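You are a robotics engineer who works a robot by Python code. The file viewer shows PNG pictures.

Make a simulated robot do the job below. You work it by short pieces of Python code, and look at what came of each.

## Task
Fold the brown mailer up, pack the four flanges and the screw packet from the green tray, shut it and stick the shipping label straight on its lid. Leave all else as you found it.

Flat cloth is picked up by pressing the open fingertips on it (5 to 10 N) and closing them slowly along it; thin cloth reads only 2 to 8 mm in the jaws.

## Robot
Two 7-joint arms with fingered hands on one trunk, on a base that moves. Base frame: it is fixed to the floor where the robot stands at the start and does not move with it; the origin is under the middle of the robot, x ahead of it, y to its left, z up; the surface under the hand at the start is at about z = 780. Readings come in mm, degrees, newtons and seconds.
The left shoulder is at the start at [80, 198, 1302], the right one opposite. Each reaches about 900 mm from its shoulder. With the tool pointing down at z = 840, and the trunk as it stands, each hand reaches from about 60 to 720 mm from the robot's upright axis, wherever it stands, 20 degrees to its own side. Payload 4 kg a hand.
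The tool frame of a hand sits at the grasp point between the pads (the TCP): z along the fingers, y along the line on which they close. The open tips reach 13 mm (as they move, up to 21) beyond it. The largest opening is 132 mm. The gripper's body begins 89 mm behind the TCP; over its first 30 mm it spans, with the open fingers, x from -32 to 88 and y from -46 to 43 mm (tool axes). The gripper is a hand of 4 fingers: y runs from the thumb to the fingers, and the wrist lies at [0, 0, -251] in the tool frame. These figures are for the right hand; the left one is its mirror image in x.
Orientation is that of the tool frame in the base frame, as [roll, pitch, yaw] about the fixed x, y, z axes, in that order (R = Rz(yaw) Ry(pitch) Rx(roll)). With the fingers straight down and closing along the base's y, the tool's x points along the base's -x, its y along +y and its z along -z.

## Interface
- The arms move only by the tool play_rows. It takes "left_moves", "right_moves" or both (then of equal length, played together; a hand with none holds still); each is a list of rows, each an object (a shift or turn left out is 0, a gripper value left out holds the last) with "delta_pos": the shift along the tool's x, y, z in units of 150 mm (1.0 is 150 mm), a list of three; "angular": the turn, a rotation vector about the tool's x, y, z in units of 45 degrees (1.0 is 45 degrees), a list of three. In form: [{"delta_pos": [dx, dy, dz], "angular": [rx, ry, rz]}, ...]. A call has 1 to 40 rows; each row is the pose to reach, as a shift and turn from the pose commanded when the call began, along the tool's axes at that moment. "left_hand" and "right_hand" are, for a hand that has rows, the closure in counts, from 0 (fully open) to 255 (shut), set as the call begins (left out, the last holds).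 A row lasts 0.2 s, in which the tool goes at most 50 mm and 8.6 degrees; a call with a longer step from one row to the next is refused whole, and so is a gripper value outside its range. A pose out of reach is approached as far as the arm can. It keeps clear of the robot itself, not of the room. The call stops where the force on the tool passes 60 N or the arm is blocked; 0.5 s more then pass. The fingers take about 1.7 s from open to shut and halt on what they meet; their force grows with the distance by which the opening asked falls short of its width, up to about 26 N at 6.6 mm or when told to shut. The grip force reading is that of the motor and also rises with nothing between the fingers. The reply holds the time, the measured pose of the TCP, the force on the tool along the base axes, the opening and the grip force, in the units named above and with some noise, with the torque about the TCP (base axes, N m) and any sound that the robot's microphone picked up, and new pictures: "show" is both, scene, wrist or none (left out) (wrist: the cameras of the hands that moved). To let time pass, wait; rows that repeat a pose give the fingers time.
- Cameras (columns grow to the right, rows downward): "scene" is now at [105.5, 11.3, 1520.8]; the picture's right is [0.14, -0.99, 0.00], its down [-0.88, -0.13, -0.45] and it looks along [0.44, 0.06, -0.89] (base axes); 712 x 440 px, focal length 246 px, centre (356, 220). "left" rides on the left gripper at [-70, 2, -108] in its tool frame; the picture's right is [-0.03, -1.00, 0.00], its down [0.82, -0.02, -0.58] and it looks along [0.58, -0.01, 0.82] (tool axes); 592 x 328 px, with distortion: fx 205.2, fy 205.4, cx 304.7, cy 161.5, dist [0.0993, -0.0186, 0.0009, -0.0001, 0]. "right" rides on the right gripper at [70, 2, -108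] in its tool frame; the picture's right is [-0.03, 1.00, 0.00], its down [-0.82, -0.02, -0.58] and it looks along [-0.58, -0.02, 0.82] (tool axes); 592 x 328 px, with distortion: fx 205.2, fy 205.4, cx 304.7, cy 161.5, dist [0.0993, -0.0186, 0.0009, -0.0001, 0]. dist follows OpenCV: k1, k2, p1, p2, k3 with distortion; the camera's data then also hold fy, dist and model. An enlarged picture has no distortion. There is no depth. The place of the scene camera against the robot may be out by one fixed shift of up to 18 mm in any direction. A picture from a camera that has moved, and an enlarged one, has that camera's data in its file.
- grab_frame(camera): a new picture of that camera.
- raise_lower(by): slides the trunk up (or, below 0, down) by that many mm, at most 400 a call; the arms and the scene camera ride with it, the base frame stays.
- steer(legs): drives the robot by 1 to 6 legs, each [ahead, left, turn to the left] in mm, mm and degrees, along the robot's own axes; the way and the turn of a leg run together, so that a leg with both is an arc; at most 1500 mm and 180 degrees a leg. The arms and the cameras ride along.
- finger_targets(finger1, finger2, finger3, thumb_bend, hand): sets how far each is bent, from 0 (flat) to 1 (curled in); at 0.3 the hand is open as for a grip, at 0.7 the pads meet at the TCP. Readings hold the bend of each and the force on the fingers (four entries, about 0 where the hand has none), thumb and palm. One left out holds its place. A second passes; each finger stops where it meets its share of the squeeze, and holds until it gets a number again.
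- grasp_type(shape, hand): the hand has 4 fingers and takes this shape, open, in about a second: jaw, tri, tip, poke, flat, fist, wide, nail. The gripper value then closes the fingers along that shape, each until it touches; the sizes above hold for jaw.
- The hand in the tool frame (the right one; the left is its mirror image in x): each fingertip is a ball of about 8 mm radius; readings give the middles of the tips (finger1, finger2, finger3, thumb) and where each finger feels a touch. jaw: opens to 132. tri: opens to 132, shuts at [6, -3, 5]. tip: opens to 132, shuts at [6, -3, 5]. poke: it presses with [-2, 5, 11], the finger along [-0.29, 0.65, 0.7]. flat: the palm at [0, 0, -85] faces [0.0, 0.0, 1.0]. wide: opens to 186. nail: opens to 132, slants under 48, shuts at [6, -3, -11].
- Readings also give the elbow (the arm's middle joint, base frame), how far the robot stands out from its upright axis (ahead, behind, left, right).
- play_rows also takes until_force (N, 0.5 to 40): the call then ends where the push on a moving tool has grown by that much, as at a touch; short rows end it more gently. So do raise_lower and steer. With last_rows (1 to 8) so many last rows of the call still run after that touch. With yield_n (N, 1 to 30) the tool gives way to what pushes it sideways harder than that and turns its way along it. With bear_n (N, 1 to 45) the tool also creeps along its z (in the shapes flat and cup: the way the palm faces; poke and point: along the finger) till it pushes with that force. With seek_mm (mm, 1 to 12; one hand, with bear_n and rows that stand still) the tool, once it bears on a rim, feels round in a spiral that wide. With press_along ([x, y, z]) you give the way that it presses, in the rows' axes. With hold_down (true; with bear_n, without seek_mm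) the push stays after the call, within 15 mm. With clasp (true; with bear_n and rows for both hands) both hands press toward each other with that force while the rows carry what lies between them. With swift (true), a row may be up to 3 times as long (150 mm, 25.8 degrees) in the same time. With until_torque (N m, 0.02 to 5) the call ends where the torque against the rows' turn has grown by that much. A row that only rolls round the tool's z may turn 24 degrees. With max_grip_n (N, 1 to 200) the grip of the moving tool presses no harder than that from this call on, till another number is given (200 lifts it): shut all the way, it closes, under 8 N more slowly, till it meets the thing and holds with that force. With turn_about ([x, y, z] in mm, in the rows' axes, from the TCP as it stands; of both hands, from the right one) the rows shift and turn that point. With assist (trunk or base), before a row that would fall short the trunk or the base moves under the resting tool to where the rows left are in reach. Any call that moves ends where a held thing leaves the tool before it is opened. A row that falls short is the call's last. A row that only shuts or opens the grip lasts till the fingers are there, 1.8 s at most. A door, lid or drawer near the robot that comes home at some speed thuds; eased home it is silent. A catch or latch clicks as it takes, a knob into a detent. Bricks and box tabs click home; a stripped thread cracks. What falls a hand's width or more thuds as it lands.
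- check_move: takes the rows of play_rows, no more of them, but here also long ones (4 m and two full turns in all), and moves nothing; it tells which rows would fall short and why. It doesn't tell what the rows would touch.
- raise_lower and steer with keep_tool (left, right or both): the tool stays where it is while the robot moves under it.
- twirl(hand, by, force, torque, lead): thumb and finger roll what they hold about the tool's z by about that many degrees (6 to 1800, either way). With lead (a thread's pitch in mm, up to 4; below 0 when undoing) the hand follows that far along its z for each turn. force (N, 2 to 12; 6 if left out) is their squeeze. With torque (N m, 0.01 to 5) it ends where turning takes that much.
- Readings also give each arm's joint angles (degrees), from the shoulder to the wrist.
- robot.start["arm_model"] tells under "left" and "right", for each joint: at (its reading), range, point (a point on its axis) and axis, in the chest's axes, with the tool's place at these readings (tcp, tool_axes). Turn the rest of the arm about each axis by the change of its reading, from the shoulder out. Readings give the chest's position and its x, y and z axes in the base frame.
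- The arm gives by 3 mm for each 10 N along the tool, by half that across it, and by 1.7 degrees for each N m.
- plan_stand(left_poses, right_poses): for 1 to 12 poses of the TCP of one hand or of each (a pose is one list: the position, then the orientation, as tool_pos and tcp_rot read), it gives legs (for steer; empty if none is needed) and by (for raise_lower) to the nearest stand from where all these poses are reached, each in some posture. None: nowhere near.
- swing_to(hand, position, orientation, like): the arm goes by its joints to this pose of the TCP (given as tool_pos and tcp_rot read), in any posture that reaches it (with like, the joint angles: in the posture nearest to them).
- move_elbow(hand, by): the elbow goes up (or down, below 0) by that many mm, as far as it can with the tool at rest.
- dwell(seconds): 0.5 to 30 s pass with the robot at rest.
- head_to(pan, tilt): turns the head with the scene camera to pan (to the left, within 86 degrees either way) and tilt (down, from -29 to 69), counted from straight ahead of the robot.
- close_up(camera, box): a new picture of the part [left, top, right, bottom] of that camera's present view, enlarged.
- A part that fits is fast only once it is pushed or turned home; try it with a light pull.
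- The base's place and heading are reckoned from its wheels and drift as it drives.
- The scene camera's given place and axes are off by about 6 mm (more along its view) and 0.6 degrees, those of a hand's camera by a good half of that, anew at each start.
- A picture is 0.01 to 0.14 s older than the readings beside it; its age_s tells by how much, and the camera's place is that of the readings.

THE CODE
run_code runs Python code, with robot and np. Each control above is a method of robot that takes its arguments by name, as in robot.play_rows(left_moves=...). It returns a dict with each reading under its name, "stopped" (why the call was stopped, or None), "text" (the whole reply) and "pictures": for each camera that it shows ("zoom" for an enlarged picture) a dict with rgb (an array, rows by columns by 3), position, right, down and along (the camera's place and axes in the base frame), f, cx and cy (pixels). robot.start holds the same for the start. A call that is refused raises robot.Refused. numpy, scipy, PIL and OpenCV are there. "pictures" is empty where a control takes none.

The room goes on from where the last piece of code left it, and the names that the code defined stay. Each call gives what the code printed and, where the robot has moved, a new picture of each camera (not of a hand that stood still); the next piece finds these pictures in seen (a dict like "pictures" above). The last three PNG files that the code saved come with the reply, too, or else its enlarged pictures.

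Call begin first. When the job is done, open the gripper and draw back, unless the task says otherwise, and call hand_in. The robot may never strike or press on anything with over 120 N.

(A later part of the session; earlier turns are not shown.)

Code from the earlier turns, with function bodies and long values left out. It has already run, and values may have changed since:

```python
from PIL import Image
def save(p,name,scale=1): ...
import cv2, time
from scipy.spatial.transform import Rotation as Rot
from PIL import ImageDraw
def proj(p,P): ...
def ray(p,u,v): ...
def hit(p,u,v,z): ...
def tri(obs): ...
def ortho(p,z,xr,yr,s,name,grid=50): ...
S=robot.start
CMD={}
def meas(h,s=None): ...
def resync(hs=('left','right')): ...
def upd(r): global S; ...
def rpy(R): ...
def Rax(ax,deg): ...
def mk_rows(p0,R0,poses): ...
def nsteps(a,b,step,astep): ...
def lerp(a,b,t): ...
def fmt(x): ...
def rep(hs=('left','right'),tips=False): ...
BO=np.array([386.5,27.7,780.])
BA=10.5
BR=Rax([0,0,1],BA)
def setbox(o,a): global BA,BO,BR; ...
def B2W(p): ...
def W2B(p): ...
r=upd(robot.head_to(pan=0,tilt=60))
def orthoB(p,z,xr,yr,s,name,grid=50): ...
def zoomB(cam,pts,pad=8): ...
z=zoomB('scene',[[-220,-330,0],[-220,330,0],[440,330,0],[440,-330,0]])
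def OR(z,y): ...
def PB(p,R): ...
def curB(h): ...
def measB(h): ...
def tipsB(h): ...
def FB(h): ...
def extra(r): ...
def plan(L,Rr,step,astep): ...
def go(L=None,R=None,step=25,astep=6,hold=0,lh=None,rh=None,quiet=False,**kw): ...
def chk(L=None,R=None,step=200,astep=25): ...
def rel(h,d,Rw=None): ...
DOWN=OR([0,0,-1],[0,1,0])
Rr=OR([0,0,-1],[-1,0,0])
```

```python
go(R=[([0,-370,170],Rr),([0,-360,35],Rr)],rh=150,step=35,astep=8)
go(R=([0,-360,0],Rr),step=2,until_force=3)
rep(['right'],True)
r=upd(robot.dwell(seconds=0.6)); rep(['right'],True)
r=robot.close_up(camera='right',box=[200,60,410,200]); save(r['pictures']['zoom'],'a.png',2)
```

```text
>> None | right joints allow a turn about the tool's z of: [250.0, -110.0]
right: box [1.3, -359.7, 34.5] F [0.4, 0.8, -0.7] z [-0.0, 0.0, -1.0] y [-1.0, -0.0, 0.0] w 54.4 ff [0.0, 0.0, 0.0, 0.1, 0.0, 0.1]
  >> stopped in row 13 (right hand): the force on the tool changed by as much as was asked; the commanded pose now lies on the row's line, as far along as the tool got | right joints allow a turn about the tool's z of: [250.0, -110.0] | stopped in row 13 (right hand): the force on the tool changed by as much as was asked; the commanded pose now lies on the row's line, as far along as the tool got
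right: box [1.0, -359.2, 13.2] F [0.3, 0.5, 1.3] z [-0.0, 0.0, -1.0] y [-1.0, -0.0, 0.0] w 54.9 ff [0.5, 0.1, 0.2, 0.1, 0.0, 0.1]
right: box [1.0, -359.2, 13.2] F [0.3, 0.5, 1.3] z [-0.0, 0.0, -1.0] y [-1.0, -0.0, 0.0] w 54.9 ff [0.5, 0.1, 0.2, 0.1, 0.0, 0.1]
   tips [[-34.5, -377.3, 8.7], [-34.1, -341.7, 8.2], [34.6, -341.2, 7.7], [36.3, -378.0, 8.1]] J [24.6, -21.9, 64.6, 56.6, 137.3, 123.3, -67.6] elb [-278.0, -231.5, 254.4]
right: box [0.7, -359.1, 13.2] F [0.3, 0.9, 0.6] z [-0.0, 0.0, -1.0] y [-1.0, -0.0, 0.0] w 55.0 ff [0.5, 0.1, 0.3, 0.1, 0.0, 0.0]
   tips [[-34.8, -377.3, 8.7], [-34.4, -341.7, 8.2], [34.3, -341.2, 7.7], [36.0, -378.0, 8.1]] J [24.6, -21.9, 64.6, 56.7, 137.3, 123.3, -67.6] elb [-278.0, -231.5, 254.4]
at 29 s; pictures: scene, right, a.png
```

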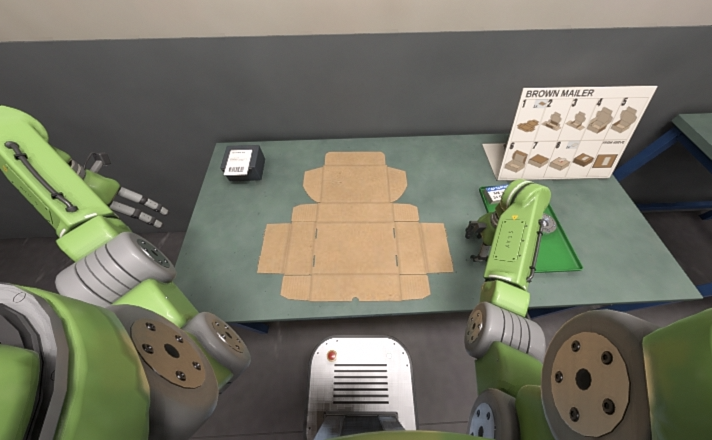

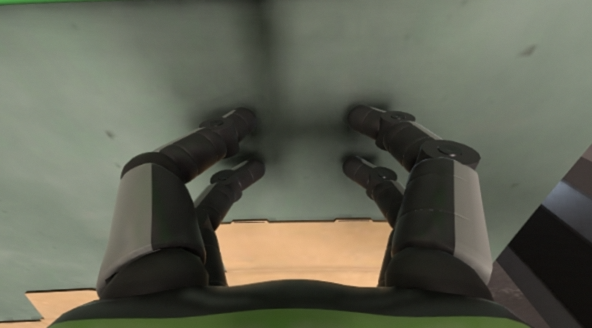

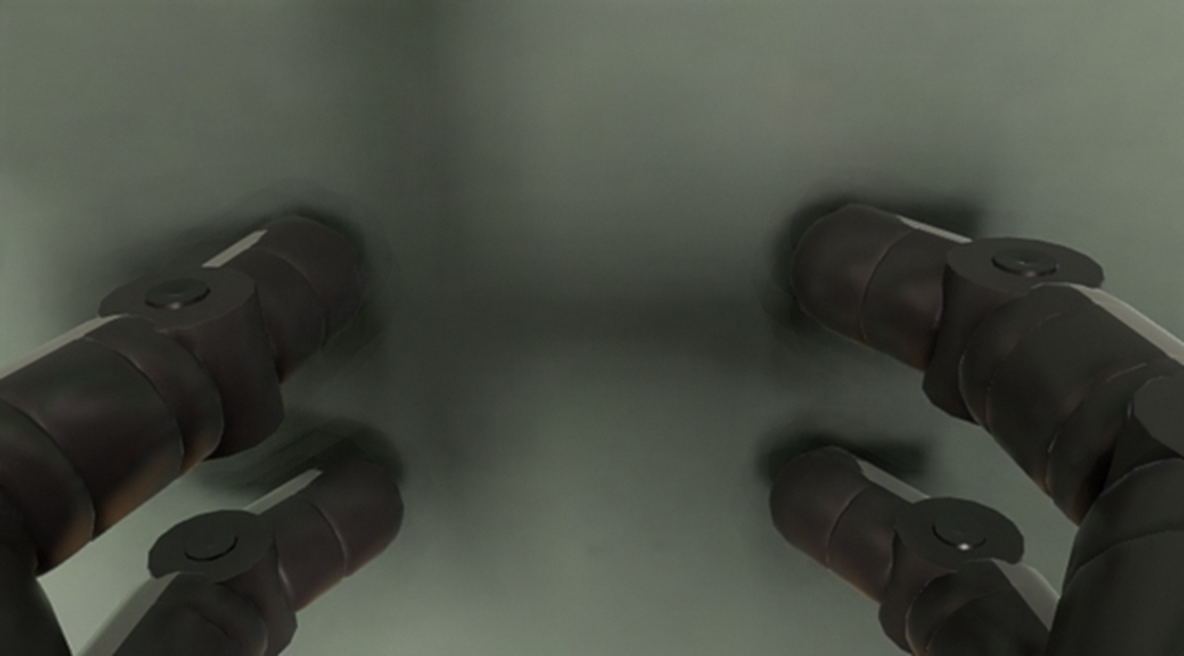

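```python
r=robot.close_up(camera='right',box=[215,190,385,290]); e1=r['pictures']['zoom']; save(e1,'a.png',2)
go(R=([0,-360,60],Rr))
upd(robot.grasp_type(shape='nail',hand='right')); upd(robot.dwell(seconds=1))
for c in [150,180,210,235,255]:
    go(R=curB('right'),rh=c,hold=3,quiet=True); print(c,S['right_grip_width'],S['right_fingertips'],S['right_bend'])
    if c==180:
        r=robot.close_up(camera='right',box=[200,80,410,220]); save(r['pictures']['zoom'],'b.png',1.6)
r=robot.close_up(camera='right',box=[200,80,410,220]); save(r['pictures']['zoom'],'c.png',1.6)
```

```text
>> None | right joints allow a turn about the tool's z of: [270.0, -100.0]
right: box [-0.6, -361.1, 60.8] F [0.5, 0.3, 0.6] z [0.0, 0.0, -1.0] y [-1.0, 0.0, -0.0] w 55.0 ff [0.0, 0.1, 0.0, 0.1, 0.1, 0.0]
  >> None | right joints allow a turn about the tool's z of: [270.0, -100.0]
150 54.0 [[17.7, 34.9, -7.3], [-17.5, 34.6, -5.6], [-17.8, -34.6, -6.9], [19.3, -34.8, -6.1]] [0.56, 0.56, 0.56, 0.4]
  >> None | right joints allow a turn about the tool's z of: [270.0, -100.0]
180 38.7 [[18.6, 27.4, -11.4], [-18.5, 28.4, -9.9], [-17.9, -27.1, -11.1], [19.9, -26.6, -11.3]] [0.62, 0.62, 0.63, 0.48]
  >> None | right joints allow a turn about the tool's z of: [270.0, -100.0]
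210 21.5 [[17.7, 19.1, -10.6], [-17.7, 19.1, -11.3], [-17.7, -19.7, -10.3], [18.8, -20.2, -10.5]] [0.69, 0.69, 0.69, 0.52]
  >> None | right joints allow a turn about the tool's z of: [270.0, -100.0]
235 9.4 [[18.0, 13.0, -10.5], [-17.6, 13.1, -10.9], [-17.6, -12.9, -11.0], [19.0, -12.9, -10.8]] [0.72, 0.72, 0.72, 0.57]
  >> None | right joints allow a turn about the tool's z of: [270.0, -100.0]
255 0.3 [[18.0, 4.9, -10.9], [-18.4, 5.0, -11.7], [-18.2, -4.5, -11.8], [19.7, -6.1, -11.4]] [0.76, 0.76, 0.76, 0.86]
at 41 s; pictures: scene, right, a.png, b.png, c.png
```

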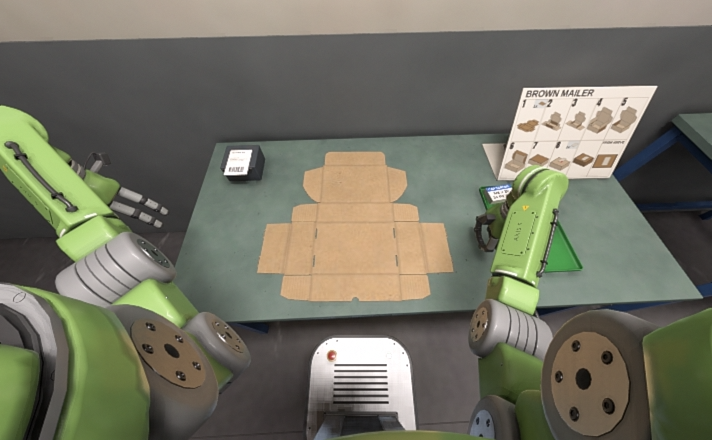

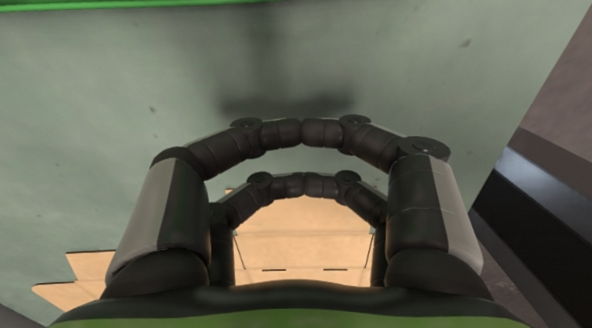

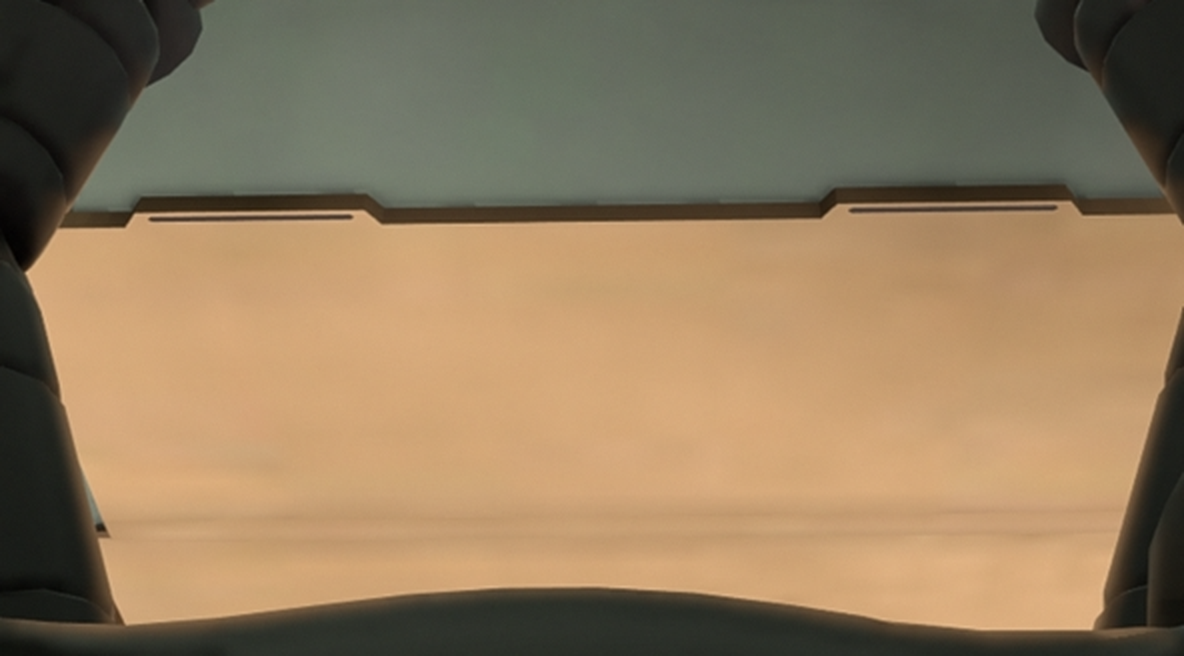

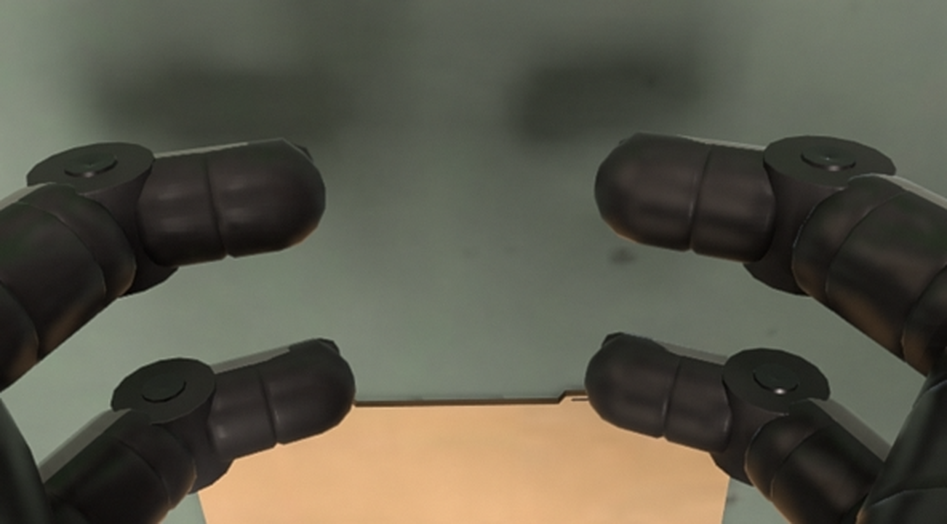

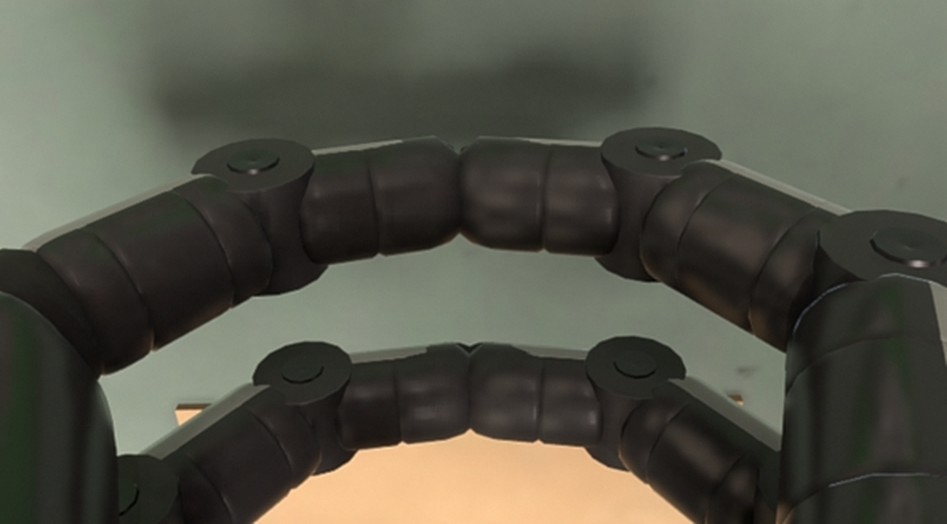

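```python
def extra(r):
    ls=[l for l in r['text'].split('\n') if not any(l.startswith(k) for k in ('time','left_','right_','trunk','robot x','stands','chest','head pan','left joints allow','right joints allow','stopped in'))]
    return ' | '.join(ls)
Rs=OR([0,1,0],[1,0,0]); print(Rs)   # tool x up
Rs2=OR([0,1,0],[-1,0,0])
go(R=([0,-300,250],Rr),rh=100,step=40)
chk(R=[([-100,0,300],Rs2)])
```

```text
[[0. 1. 0.]
 [0. 0. 1.]
 [1. 0. 0.]]
  >> None | right hand out of reach, approached as far as the arm can: row 4 (row 4: joint 3, 6 at its end (1 is at the shoulder); short by 29.0 mm and 0.0 degrees)
  !! off right 68.0 0.6
right: box [1.3, -320.8, 185.3] F [-0.1, 0.0, 0.2] z [0.01, -0.01, -1.0] y [-1.0, -0.0, -0.01] w 79.4 ff [0.0, 0.0, 0.0, 0.0, 0.0, 0.1]
right hand would fall short: row 1, 2, 3, 4 (row 1: joint 3, 6 at its end (1 is at the shoulder); short by 80.0 mm and 20.0 degrees; another posture of the arm reaches the last pose; with assist the robot looks for a place from which the rows are in reach)
right fingertips at the last pose, as now bent (base frame): [[240.0, 6.0, 1063.0], [240.0, 6.0, 1099.0], [334.0, 24.0, 1098.0], [334.0, 24.0, 1062.0]]
at 42 s; pictures: scene, right
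```

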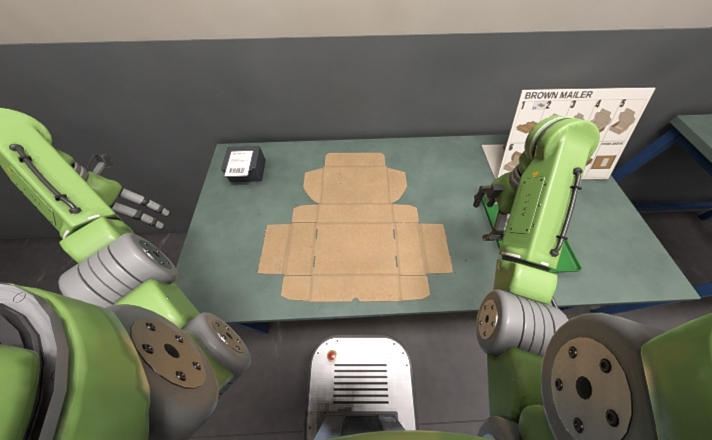

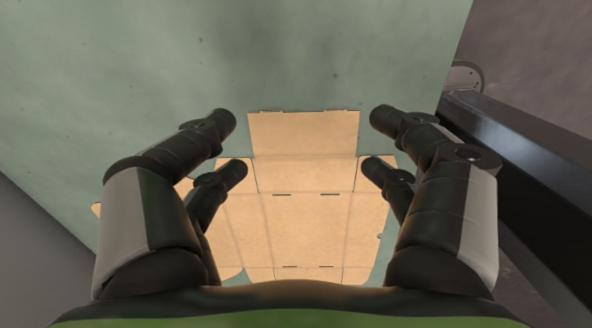

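```python
from scipy.optimize import least_squares
AM=robot.start['arm_model']
def fk(h,q,chest=None,pts=False):
    m=AM[h]; R=np.eye(3); t=np.zeros(3); P=[]
    for i in range(7):
        a=np.array(m['axis'][i]); p=np.array(m['point'][i])
        P.append(R@p+t)
        Ri=Rax(a,q[i]-m['at'][i]); t=t+R@(p-Ri@p); R=R@Ri
    p=R@np.array(m['tcp'])+t; Rt=R@np.array(m['tool_axes']).T
    C=np.array(S['chest axes']).T; c=np.array(S['chest position']) if chest is None else chest
    if pts: return W2B(np.array(P+[p])@C.T+c)
    return W2B(C@p+c),BR.T@C@Rt
for h in ('left','right'):
    print(fk(h,S[h+'_joint angles']),measB(h)); print(fk(h,S[h+'_joint angles'],pts=True))
def ik(h,pose,q0=None,dz=0,dxy=(0,0),tries=1,margin=2):
    rg=np.array(AM[h]['range']); lo,hi=rg[:,0]+margin,rg[:,1]-margin
    ch=np.array(S['chest position'])+BR@np.array([dxy[0],dxy[1],dz])
    q0=np.array(S[h+'_joint angles'] if q0 is None else q0,float)
    res=[]
    for k in range(tries):
        qs=np.clip(q0,lo+.01,hi-.01) if k==0 else np.random.uniform(lo,hi)
        def f(q):
            p,R=fk(h,q,ch); return np.r_[p-pose[0],3*np.degrees(Rot.from_matrix(R.T@pose[1]).as_rotvec()),0.003*(q-qs)]
        s=least_squares(f,qs,bounds=(lo,hi),max_nfev=60)
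        res.append((np.linalg.norm(s.fun[:6]),s.x))
    return res[0] if tries==1 else sorted(res,key=lambda a:a[0])
r=upd(robot.raise_lower(by=100)); resync(); rep(tips=True); print(S['trunk travel left (down, up)'])
chk(R=[([-100,0,300],Rs2)])
chk(R=[([-100,0,300],Rs)])
```

```text
(array([ -3.7, 573.1, 198.4]), array([[-1.,  0.,  0.],
       [ 0.,  1., -0.],
       [-0., -0., -1.]])) (array([ -3.2, 573.1, 197. ]), array([[-1.,  0., -0.],
       [ 0.,  1., -0.],
       [ 0., -0., -1.]]))
[[-348.5  196.2  612.6]
 [-348.5  196.1  512.6]
 [-319.6  227.8  350.3]
 [-204.8  353.2  374.7]
 [-134.5  430.1  375.9]
 [  -3.8  573.   449.8]
 [  -3.7  573.1  379.8]
 [  -3.7  573.1  198.4]]
(array([  -0.2, -320.8,  185.5]), array([[ 0., -1.,  0.],
       [-1., -0., -0.],
       [ 0., -0., -1.]])) (array([   1.3, -320.8,  185.3]), array([[ 0., -1.,  0.],
       [-1., -0., -0.],
       [ 0., -0., -1.]]))
[[-349.6 -198.9  612.7]
 [-349.6 -198.9  512.7]
 [-430.1 -170.9  367.9]
 [-272.7 -225.6  325.8]
 [-175.3 -259.4  339.8]
 [  -2.1 -319.5  436.8]
 [  -1.6 -319.9  366.8]
 [  -0.2 -320.8  185.5]]
left: box [-2.4, 571.9, 296.5] F [-0.4, -0.0, 0.6] z [-0.0, -0.0, -1.0] y [-0.0, 1.0, -0.0] w 132.0 ff [0.0, 0.0, 0.0, 0.1, 0.1, 0.0]
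   tips [[16.6, 646.0, 290.8], [-20.8, 646.5, 291.3], [-20.7, 497.4, 291.7], [15.5, 498.0, 291.8]] J [47.6, 14.8, 72.5, 23.3, 56.6, -143.4, 98.9] elb [-203.6, 351.5, 473.4]
right: box [1.6, -320.2, 284.5] F [-0.3, -0.5, 0.1] z [0.01, -0.01, -1.0] y [-1.0, -0.0, -0.01] w 80.0 ff [0.0, 0.0, 0.0, 0.1, 0.0, 0.0]
   tips [[-46.4, -338.2, 279.6], [-46.1, -302.1, 278.9], [49.2, -302.6, 278.7], [49.3, -339.0, 278.8]] J [19.0, -30.7, 95.6, 52.9, 108.5, 160.9, -90.7] elb [-274.1, -227.3, 427.9]
[-802.0, 38.0]
right hand would fall short: row 1, 2, 3, 4 (row 1: joint 3, 6 at its end (1 is at the shoulder); short by 73.0 mm and 19.0 degrees; another posture of the arm reaches the last pose; with assist the robot looks for a place from which the rows are in reach)
right fingertips at the last pose, as now bent (base frame): [[240.0, 5.0, 1064.0], [240.0, 5.0, 1100.0], [334.0, 23.0, 1100.0], [334.0, 24.0, 1063.0]]
right hand would fall short: row 3, 4, 5, 6, 7, 8 (row 3: joint 4, 5 at its end (1 is at the shoulder); short by 12.0 mm and 7.0 degrees; another posture of the arm reaches the last pose; with assist the robot looks for a place from which the rows are in reach)
right fingertips at the last pose, as now bent (base frame): [[334.0, 23.0, 1100.0], [334.0, 23.0, 1064.0], [240.0, 5.0, 1064.0], [240.0, 6.0, 1101.0]]
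at 44 s; pictures: scene, right, left
```

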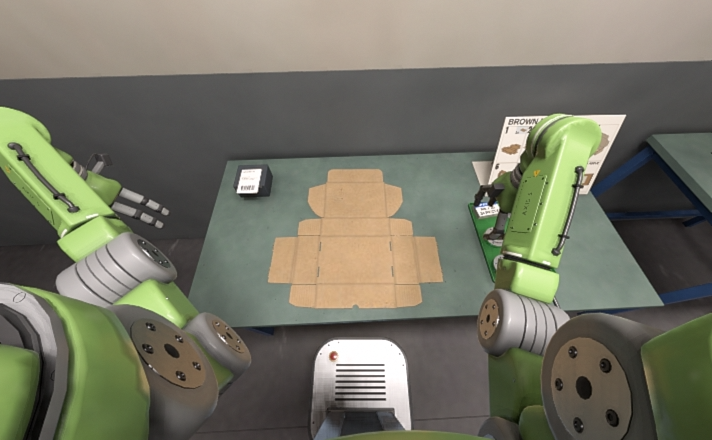

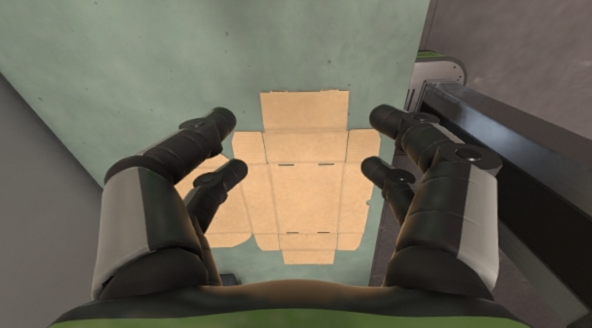

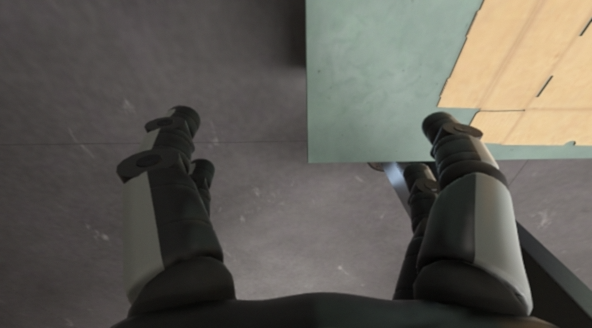

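```python
def iks(h,pose,n=14,**kw):
    rs=[r for r in ik(h,pose,tries=n,**kw)]
    good=[r for r in rs if r[0]<1.5]
    if not good: print('  none; best',round(rs[0][0],1),np.round(rs[0][1])); return []
    seen_={}
    rg=np.array(AM[h]['range'])
    for e,q in good:
        key=(q[5]>0,q[4]>0,); mg=np.min(np.minimum(q-rg[:,0],rg[:,1]-q))
        if key not in seen_ or mg>seen_[key][0]: seen_[key]=(mg,q)
    for k,(mg,q) in seen_.items(): print('  margin',round(mg),np.round(q))
    return [v[1] for v in seen_.values()]
t0=time.time()
for nm,pose in [('side Rs2',([-100,0,330],Rs2)),('side Rs',([-100,0,330],Rs)),('down near',([0,-100,20],DOWN)),('down out',([0,-100,20],Rr)),('down far',([0,-100,20],OR([0,0,-1],[0,-1,0]))),('down in',([0,-100,20],OR([0,0,-1],[1,0,0])))]:
    print(nm); iks('right',(np.array(pose[0],float),pose[1]))
print(time.time()-t0)
```

```text
side Rs2
  margin 32 [  12.  -28.   26.  106. -132.  127.  -31.]
  margin 26 [  12.  -26.   21.  109.  138. -127. -120.]
side Rs
  margin 26 [  12.  -25.   19.  110.  138. -127.   60.]
  margin 27 [  12.  -37.   41.   96. -133.  127.  145.]
down near
  margin 52 [ -16.  -14.   37.   67.   35. -110.  -39.]
  margin 24 [-16.   3.   0.  92. 140. 118.  66.]
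down out
  margin 23 [-16.  -1.   8.  88. 141. 117. -23.]
  margin 45 [ -16.   -8.   23.   77.   37. -114. -127.]
down far
  margin 21 [ -16.   -8.   23.   77.  143.  114. -112.]
  margin 30 [ -16.  -12.   32.   71.   36. -111.  142.]
down in
  margin 16 [-16.   3.   0.  92. 140. 118. 156.]
  margin 52 [ -16.  -14.   36.   68.   35. -110.   51.]
8.501824140548706
at 44 s; pictures: none, as the robot has not moved
```

```python
def swing(h,pose,like=None):
    p,R=PB(*pose)
    a=dict(hand=h,position=p.tolist(),orientation=rpy(R).tolist())
    if like is not None: a['like']=[float(x) for x in like]
    r=upd(robot.swing_to(**a)); e=extra(r)
    if e or r['stopped']: print('  >>',r['stopped'],e)
    CMD[h]=(p,R) if np.linalg.norm(meas(h)[0]-p)<5 else meas(h)
    rep([h],True); return r
def grip(h,c,n=2,**kw):
    return go(**{'L' if h=='left' else 'R':curB(h),'lh' if h=='left' else 'rh':c},hold=n,quiet=True,**kw)
def shape(h,s,c=None):
    upd(robot.grasp_type(shape=s,hand=h))
    if c is not None: grip(h,c,3)
    else: upd(robot.dwell(seconds=1.0))
def ft(h,a,b=None,c=None,d=None,wait=0.6):
    if b is None: b=c=d=a
    r=upd(robot.finger_targets(finger1=a,finger2=b,finger3=c,thumb_bend=d,hand=h))
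    if wait: r=upd(robot.dwell(seconds=wait))
    return r
swing('right',([-100,0,330],Rs2),[12,-26,21,109,138,-127,-120])
def sideview(h,xplane=-18):
    p,R=meas(h)
    pts=[W2B(p+R@np.array([xplane,y,z])) for y in (-120,120) for z in (-260,40)]
    zp=zoomB('scene',pts,2)
    s=2.0
    zs=np.arange(-260,40,1/s); ys=np.arange(-120,120,1/s)
    Z,Y=np.meshgrid(zs,ys,indexing='ij')
    P=p+np.stack([np.full(Z.size,xplane),Y.ravel(),Z.ravel()],1)@R.T
    uv=proj(zp,P).astype(np.float32).reshape(Z.shape+(2,))
    im=Image.fromarray(cv2.remap(zp['rgb'],uv[...,0],uv[...,1],cv2.INTER_CUBIC)); d=ImageDraw.Draw(im,'RGBA')
    for z in range(-240,40,20): d.line([(0,(z+260)*s),(480,(z+260)*s)],fill=(0,255,255,50)); d.text((0,(z+260)*s-10),str(z),fill=(255,255,0))
    for y in range(-100,120,20): d.line([((y+120)*s,0),((y+120)*s,600)],fill=(0,255,255,50)); d.text(((y+120)*s,0),str(y),fill=(255,255,0))
    for t in S[h+'_fingertips']:
        d.ellipse([((t[1]+120-8)*s,(t[2]+260-8)*s),((t[1]+120+8)*s,(t[2]+260+8)*s)],outline=(255,0,0))
    return im
def montage(ims,name,cols=3):
    ims=[Image.fromarray(i['rgb']) if isinstance(i,dict) else i for i in ims]
    w=max(i.width for i in ims);hh=max(i.height for i in ims); rows=(len(ims)+cols-1)//cols
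    M=Image.new('RGB',(w*cols,hh*rows))
    for k,i in enumerate(ims): M.paste(i,((k%cols)*w,(k//cols)*hh))
    M.save(name)
ims=[]
shape('right','nail',175); ims.append(sideview('right'))
shape('right','jaw',0); ims.append(sideview('right'))
grip('right',130,3); ims.append(sideview('right'))
grip('right',250,3); ims.append(sideview('right'))
grip('right',0,3)
shape('right','wide'); upd(robot.dwell(seconds=1)); ims.append(sideview('right')); print(S['right_fingertips'])
shape('right','jaw'); shape('right','poke'); upd(robot.dwell(seconds=1)); ims.append(sideview('right')); print(S['right_fingertips'])
montage(ims,'a.png')
```

```text
code12:21: UserWarning: Gimbal lock detected. Setting third angle to zero since it is not possible to uniquely determine all angles.
  swing('right',([-100,0,330],Rs2),[12,-26,21,109,138,-127,-120])
Traceback (most recent call last):
  File "code12", line 21, in <module>
    swing('right',([-100,0,330],Rs2),[12,-26,21,109,138,-127,-120])
    ~~~~~^^^^^^^^^^^^^^^^^^^^^^^^^^^^^^^^^^^^^^^^^^^^^^^^^^^^^^^^^^
  File "code12", line 6, in swing
    r=upd(robot.swing_to(**a)); e=extra(r)
          ~~~~~~~~~~~~~~^^^^^
Refused: it found no way there; nothing moved
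at 44 s; pictures: scene
```

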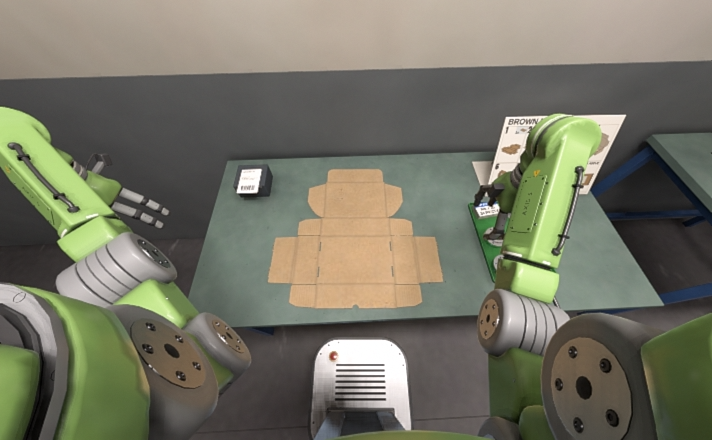

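```python
import warnings; warnings.filterwarnings('ignore')
def grip(h,c,n=2,**kw):
    return go(**{'L' if h=='left' else 'R':curB(h),'lh' if h=='left' else 'rh':c},hold=n,quiet=True,**kw)
def shape(h,s,c=None):
    upd(robot.grasp_type(shape=s,hand=h))
    if c is not None: grip(h,c,3)
    else: upd(robot.dwell(seconds=1.0))
def ft(h,a,b=None,c=None,d=None,wait=0.6):
    if b is None: b=c=d=a
    r=upd(robot.finger_targets(finger1=a,finger2=b,finger3=c,thumb_bend=d,hand=h))
    if wait: r=upd(robot.dwell(seconds=wait))
    return r
def sideview(h,xplane=-18):
    p,R=meas(h)
    pts=[W2B(p+R@np.array([xplane,y,z])) for y in (-120,120) for z in (-260,40)]
    zp=zoomB('scene',pts,2)
    s=2.0
    zs=np.arange(-260,40,1/s); ys=np.arange(-120,120,1/s)
    Z,Y=np.meshgrid(zs,ys,indexing='ij')
    P=p+np.stack([np.full(Z.size,xplane),Y.ravel(),Z.ravel()],1)@R.T
    uv=proj(zp,P).astype(np.float32).reshape(Z.shape+(2,))
    im=Image.fromarray(cv2.remap(zp['rgb'],uv[...,0],uv[...,1],cv2.INTER_CUBIC)); d=ImageDraw.Draw(im,'RGBA')
    for z in range(-240,40,20): d.line([(0,(z+260)*s),(480,(z+260)*s)],fill=(0,255,255,50)); d.text((0,(z+260)*s-10),str(z),fill=(255,255,0))
    for y in range(-100,120,20): d.line([((y+120)*s,0),((y+120)*s,600)],fill=(0,255,255,50)); d.text(((y+120)*s,0),str(y),fill=(255,255,0))
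    for t in S[h+'_fingertips']:
        d.ellipse([((t[1]+120-8)*s,(t[2]+260-8)*s),((t[1]+120+8)*s,(t[2]+260+8)*s)],outline=(255,0,0))
    return im
def montage(ims,name,cols=3):
    ims=[Image.fromarray(i['rgb']) if isinstance(i,dict) else i for i in ims]
    w=max(i.width for i in ims);hh=max(i.height for i in ims); rows=(len(ims)+cols-1)//cols
    M=Image.new('RGB',(w*cols,hh*rows))
    for k,i in enumerate(ims): M.paste(i,((k%cols)*w,(k//cols)*hh))
    M.save(name)
print(S['right_joint angles'])
qa=np.array(S['right_joint angles'])
for qb in ([0,-40,70,65,108,40,-90],[0,-40,70,65,108,-40,-90],[12,-26,21,109,138,-127,-120]):
    qb=np.array(qb,float)
    print([fmt(fk('right',qa+(qb-qa)*t)[0]) for t in (0,.25,.5,.75,1)], fk('right',qb)[1][:,2]); qa=qb
```

```text
[19.0, -30.7, 95.6, 52.9, 108.5, 160.9, -90.7]
[[0.7, -320.4, 286.6], [6.0, -393.0, 258.7], [52.0, -432.1, 264.8], [120.2, -411.6, 284.0], [177.0, -325.0, 296.0]] [ 0.8 -0.5 -0.2]
[[177.0, -325.0, 296.0], [206.4, -268.6, 336.9], [215.4, -199.9, 367.0], [202.7, -127.0, 382.6], [170.1, -58.9, 382.0]] [0.8 0.6 0.1]
[[170.1, -58.9, 382.0], [109.6, -25.7, 384.4], [37.5, -4.9, 378.4], [-36.5, 3.3, 359.7], [-101.8, -0.3, 327.7]] [ 0.  1. -0.]
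at 44 s; pictures: none, as the robot has not moved
```

```python
def swingq(h,q): return swing(h,fk(h,np.array(q,float)),q)
swingq('right',[0,-40,70,65,108,40,-90])
swingq('right',[0,-40,70,65,108,-40,-90])
swing('right',([-100,0,330],Rs2),[12,-26,21,109,138,-127,-120])
ims=[]
shape('right','nail',175); ims.append(sideview('right'))
shape('right','jaw',0); ims.append(sideview('right'))
grip('right',130,3); ims.append(sideview('right'))
grip('right',250,3); ims.append(sideview('right'))
grip('right',0,3)
shape('right','wide'); upd(robot.dwell(seconds=1)); ims.append(sideview('right')); print(S['right_fingertips'])
shape('right','jaw'); shape('right','poke'); upd(robot.dwell(seconds=1)); ims.append(sideview('right')); print(S['right_fingertips'])
montage(ims,'a.png')
```

```text
right: box [175.9, -324.0, 295.5] F [-0.7, -0.2, 0.0] z [0.84, -0.5, -0.2] y [-0.17, -0.59, 0.79] w 80.0 ff [0.0, 0.0, 0.1, 0.0, 0.1, 0.1]
   tips [[180.8, -343.7, 342.7], [162.6, -366.3, 321.3], [180.0, -309.8, 246.6], [198.9, -287.0, 267.8]] J [-0.1, -39.6, 68.8, 65.3, 107.1, 40.2, -89.1] elb [-343.0, -201.7, 357.3]
right: box [168.8, -56.6, 386.6] F [0.1, 0.5, 0.0] z [0.82, 0.55, 0.15] y [-0.19, 0.02, 0.98] w 80.0 ff [0.1, 0.1, 0.0, 0.0, 0.0, 0.1]
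   tips [[154.0, -38.2, 432.3], [174.0, -68.1, 436.4], [192.2, -68.9, 342.8], [172.6, -38.5, 338.4]] J [-0.4, -37.6, 63.8, 70.8, 104.7, -38.9, -86.9] elb [-344.2, -200.4, 351.0]
  >> stopped (right hand): the arm was blocked (arm near the robot's body); the commanded pose is now the measured one stops so far: 1 | stopped (right hand): the arm was blocked (arm near the robot's body); the commanded pose is now the measured one
right: box [-2.3, 3.9, 371.9] F [-1.1, 0.3, 0.1] z [0.3, 0.94, 0.15] y [-0.82, 0.17, 0.54] w 80.1 ff [0.0, 0.1, 0.0, 0.0, 0.0, 0.1]
   tips [[-49.0, 21.7, 384.0], [-31.1, 11.7, 413.7], [47.1, -3.8, 361.4], [29.5, 6.9, 331.4]] J [7.4, -40.0, 53.8, 87.4, 125.1, -94.0, -108.9] elb [-380.5, -198.0, 308.5]
  >> None | stops so far: 1
  >> None | stops so far: 1
  >> None | stops so far: 1
  >> None | stops so far: 1
  >> None | stops so far: 1
[[18.6, 100.9, -13.9], [-18.2, 99.2, -12.6], [-18.2, -100.7, -12.2], [19.2, -101.8, -13.9]]
[[17.9, 11.0, -33.2], [-18.2, 10.7, -32.7], [-18.4, -10.6, -33.0], [-0.2, -0.4, 5.9]]
at 73 s; pictures: scene, right, a.png
```

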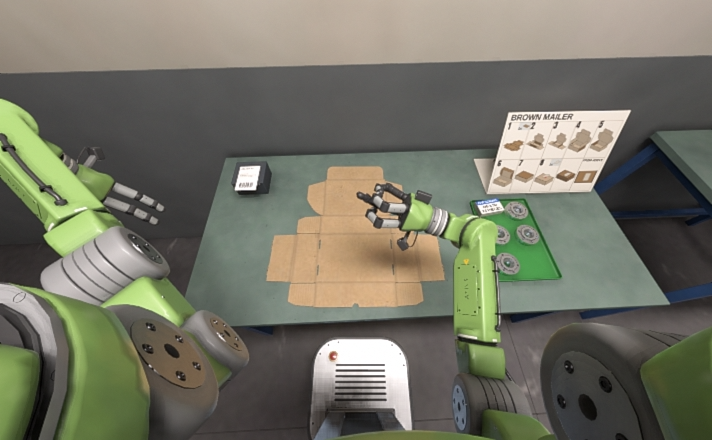

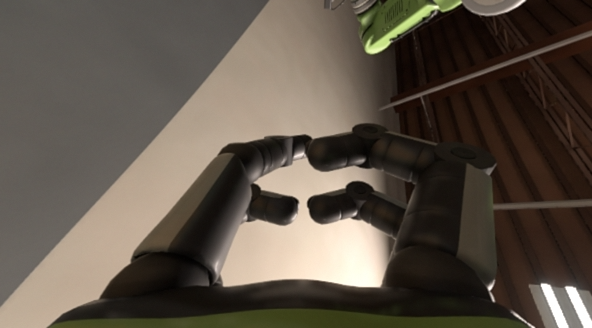

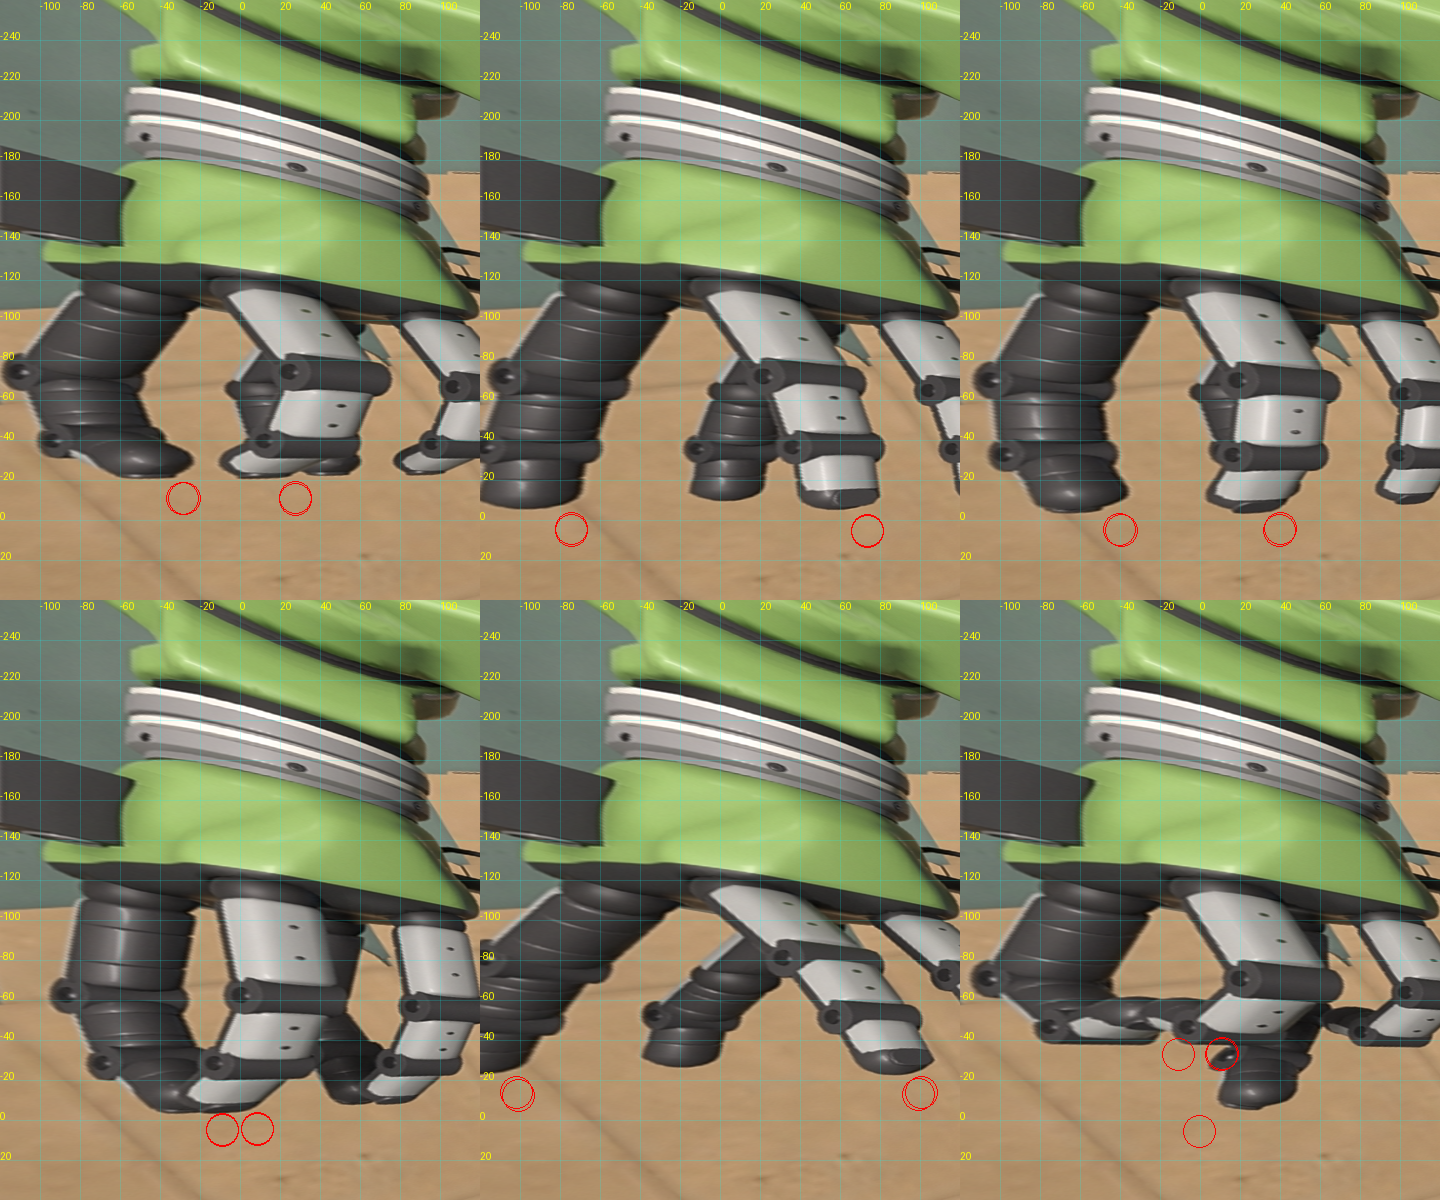

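```python
def extra(r):
    ls=[l for l in r['text'].split('\n') if not any(l.startswith(k) for k in ('time','left_','right_','trunk','robot x','stands','chest','head pan','left joints allow','right joints allow','stopped in','stops so far'))]
    return ' | '.join(ls)
Rv=OR([0.2,1,-0.1],[-0.75,0,-0.65])
chk(R=([60,0,340],Rv))
go(R=([60,0,340],Rv)); rep(['right'],True)
ims=[]
ims.append(sideview('right'))
shape('right','jaw');shape('right','nail',175); ims.append(sideview('right'))
shape('right','jaw',0); ims.append(sideview('right'))
grip('right',130,3); ims.append(sideview('right'))
grip('right',250,3); ims.append(sideview('right'))
grip('right',0,3)
ft('right',0.0,0.0,1.0,1.0,wait=1.5); ims.append(sideview('right')); print(S['right_fingertips'])
montage(ims,'a.png')
shape('right','jaw',100)
```

```text
every row is in reach
right fingertips at the last pose, as now bent (base frame): [[449.0, 2.0, 1102.0], [425.0, 5.0, 1128.0], [441.0, 6.0, 1143.0], [445.0, 43.0, 1119.0]]
right: box [59.5, -2.1, 338.9] F [0.4, 0.7, 1.0] z [0.2, 0.98, -0.1] y [-0.74, 0.08, -0.67] w 0.0 ff [0.0, 0.0, 0.1, 0.0, 0.0, 0.0]
right: box [59.5, -2.1, 338.9] F [0.4, 0.7, 1.0] z [0.2, 0.98, -0.1] y [-0.74, 0.08, -0.67] w 0.0 ff [0.0, 0.0, 0.1, 0.0, 0.0, 0.0]
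   tips [[56.3, -37.2, 321.5], [33.5, -29.4, 348.4], [49.1, -31.4, 362.7], [60.8, 3.7, 338.7]] J [7.6, -17.0, 44.4, 80.8, 117.8, -107.0, -169.5] elb [-291.4, -208.3, 301.8]
[[18.1, 103.3, -13.0], [-18.8, 102.8, -13.2], [-18.7, 19.6, -18.7], [18.1, 27.2, -41.3]]
at 98 s; pictures: scene, right, a.png
```

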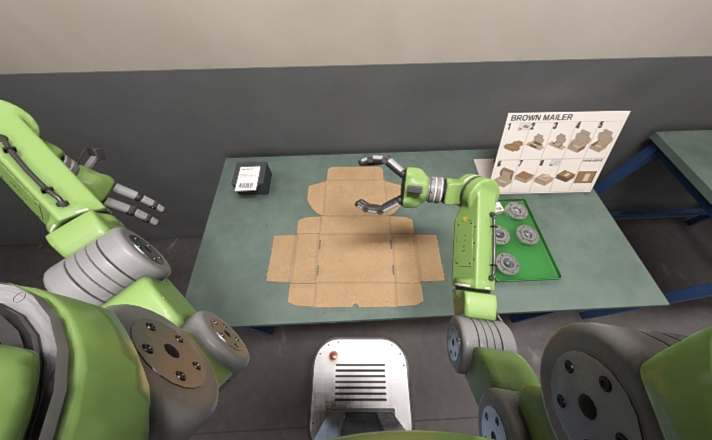

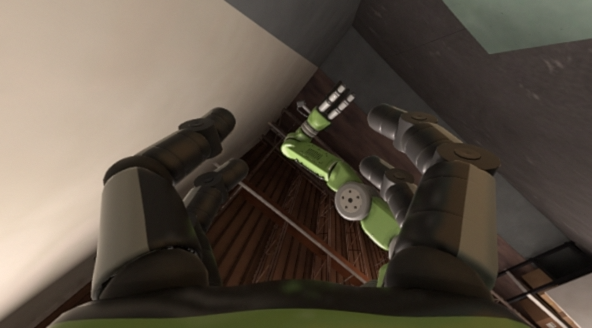

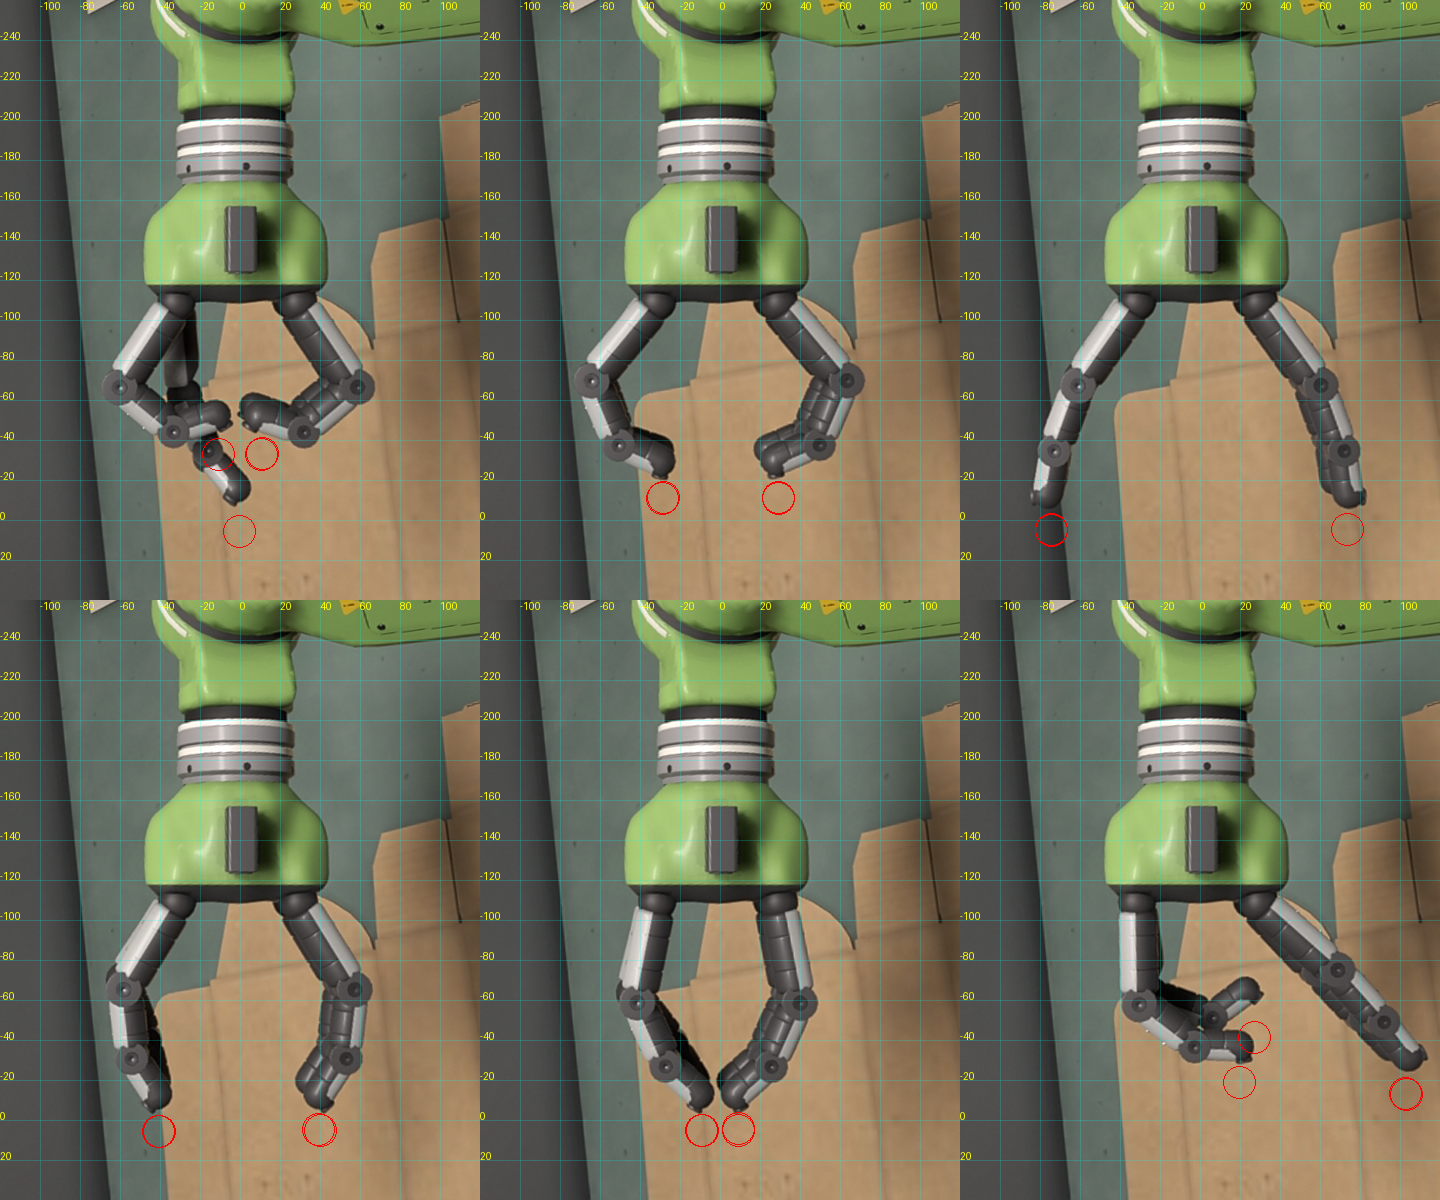

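```python
def RZ(a): return Rax([0,0,1],a)
def RY(a): return Rax([0,1,0],a)
def RX(a): return Rax([1,0,0],a)
def simpath(h,ws,q0=None,step=60,astep=20,pr=True,**kw):
    q=np.array(S[h+'_joint angles'] if q0 is None else q0,float); a=fk(h,q) if q0 is not None else curB(h); out=[]
    for w in ws:
        w=(np.array(w[0],float),w[1]); k=nsteps(a,w,step,astep); emax=0
        for j in range(k):
            e,q=ik(h,lerp(a,w,(j+1)/k),q,**kw); emax=max(emax,e)
        if pr: print('  ',h,fmt(w[0]),'err',round(emax,1),np.round(q))
        a=w; out.append(q)
    return out
grip('right',0)
wsR=[([40,-100,250],OR([0.1,1,-0.6],[-1,0,0])),([0,-150,170],Rr)]
simpath('right',wsR); chk(R=wsR)
wsL=[([0,450,230],RZ(-90)@DOWN),([0,350,200],RZ(-180)@DOWN),([0,250,170],RZ(-270)@DOWN)]
simpath('left',wsL); chk(L=wsL)
```

```text
right [40.0, -100.0, 250.0] err 0.0 [  18.  -18.   57.   67.  115. -139. -121.]
   right [0.0, -150.0, 170.0] err 0.0 [  -8.  -22.   57.   81.   67. -156. -106.]
every row is in reach
right fingertips at the last pose, as now bent (base frame): [[345.0, -152.0, 943.0], [338.0, -117.0, 942.0], [484.0, -90.0, 943.0], [491.0, -125.0, 943.0]]
   left [0.0, 450.0, 230.0] err 0.0 [  36.   -8.   70.   55.   68. -157.   32.]
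   left [0.0, 350.0, 200.0] err 0.0 [  24.  -18.   63.   72.   72. -162.  -41.]
   left [0.0, 250.0, 170.0] err 0.0 [   9.  -19.   51.   86.   72. -162. -116.]
left hand would fall short: row 8, 9, 10, 11, 12 (row 8: joint 3, 7 at its end (1 is at the shoulder); short by 10.0 mm and 121.0 degrees; another posture of the arm reaches the last pose; with assist the robot looks for a place from which the rows are in reach)
left fingertips at the last pose, as now bent (base frame): [[263.0, 278.0, 946.0], [270.0, 243.0, 946.0], [415.0, 270.0, 946.0], [409.0, 305.0, 946.0]]
at 99 s; pictures: scene, right
```

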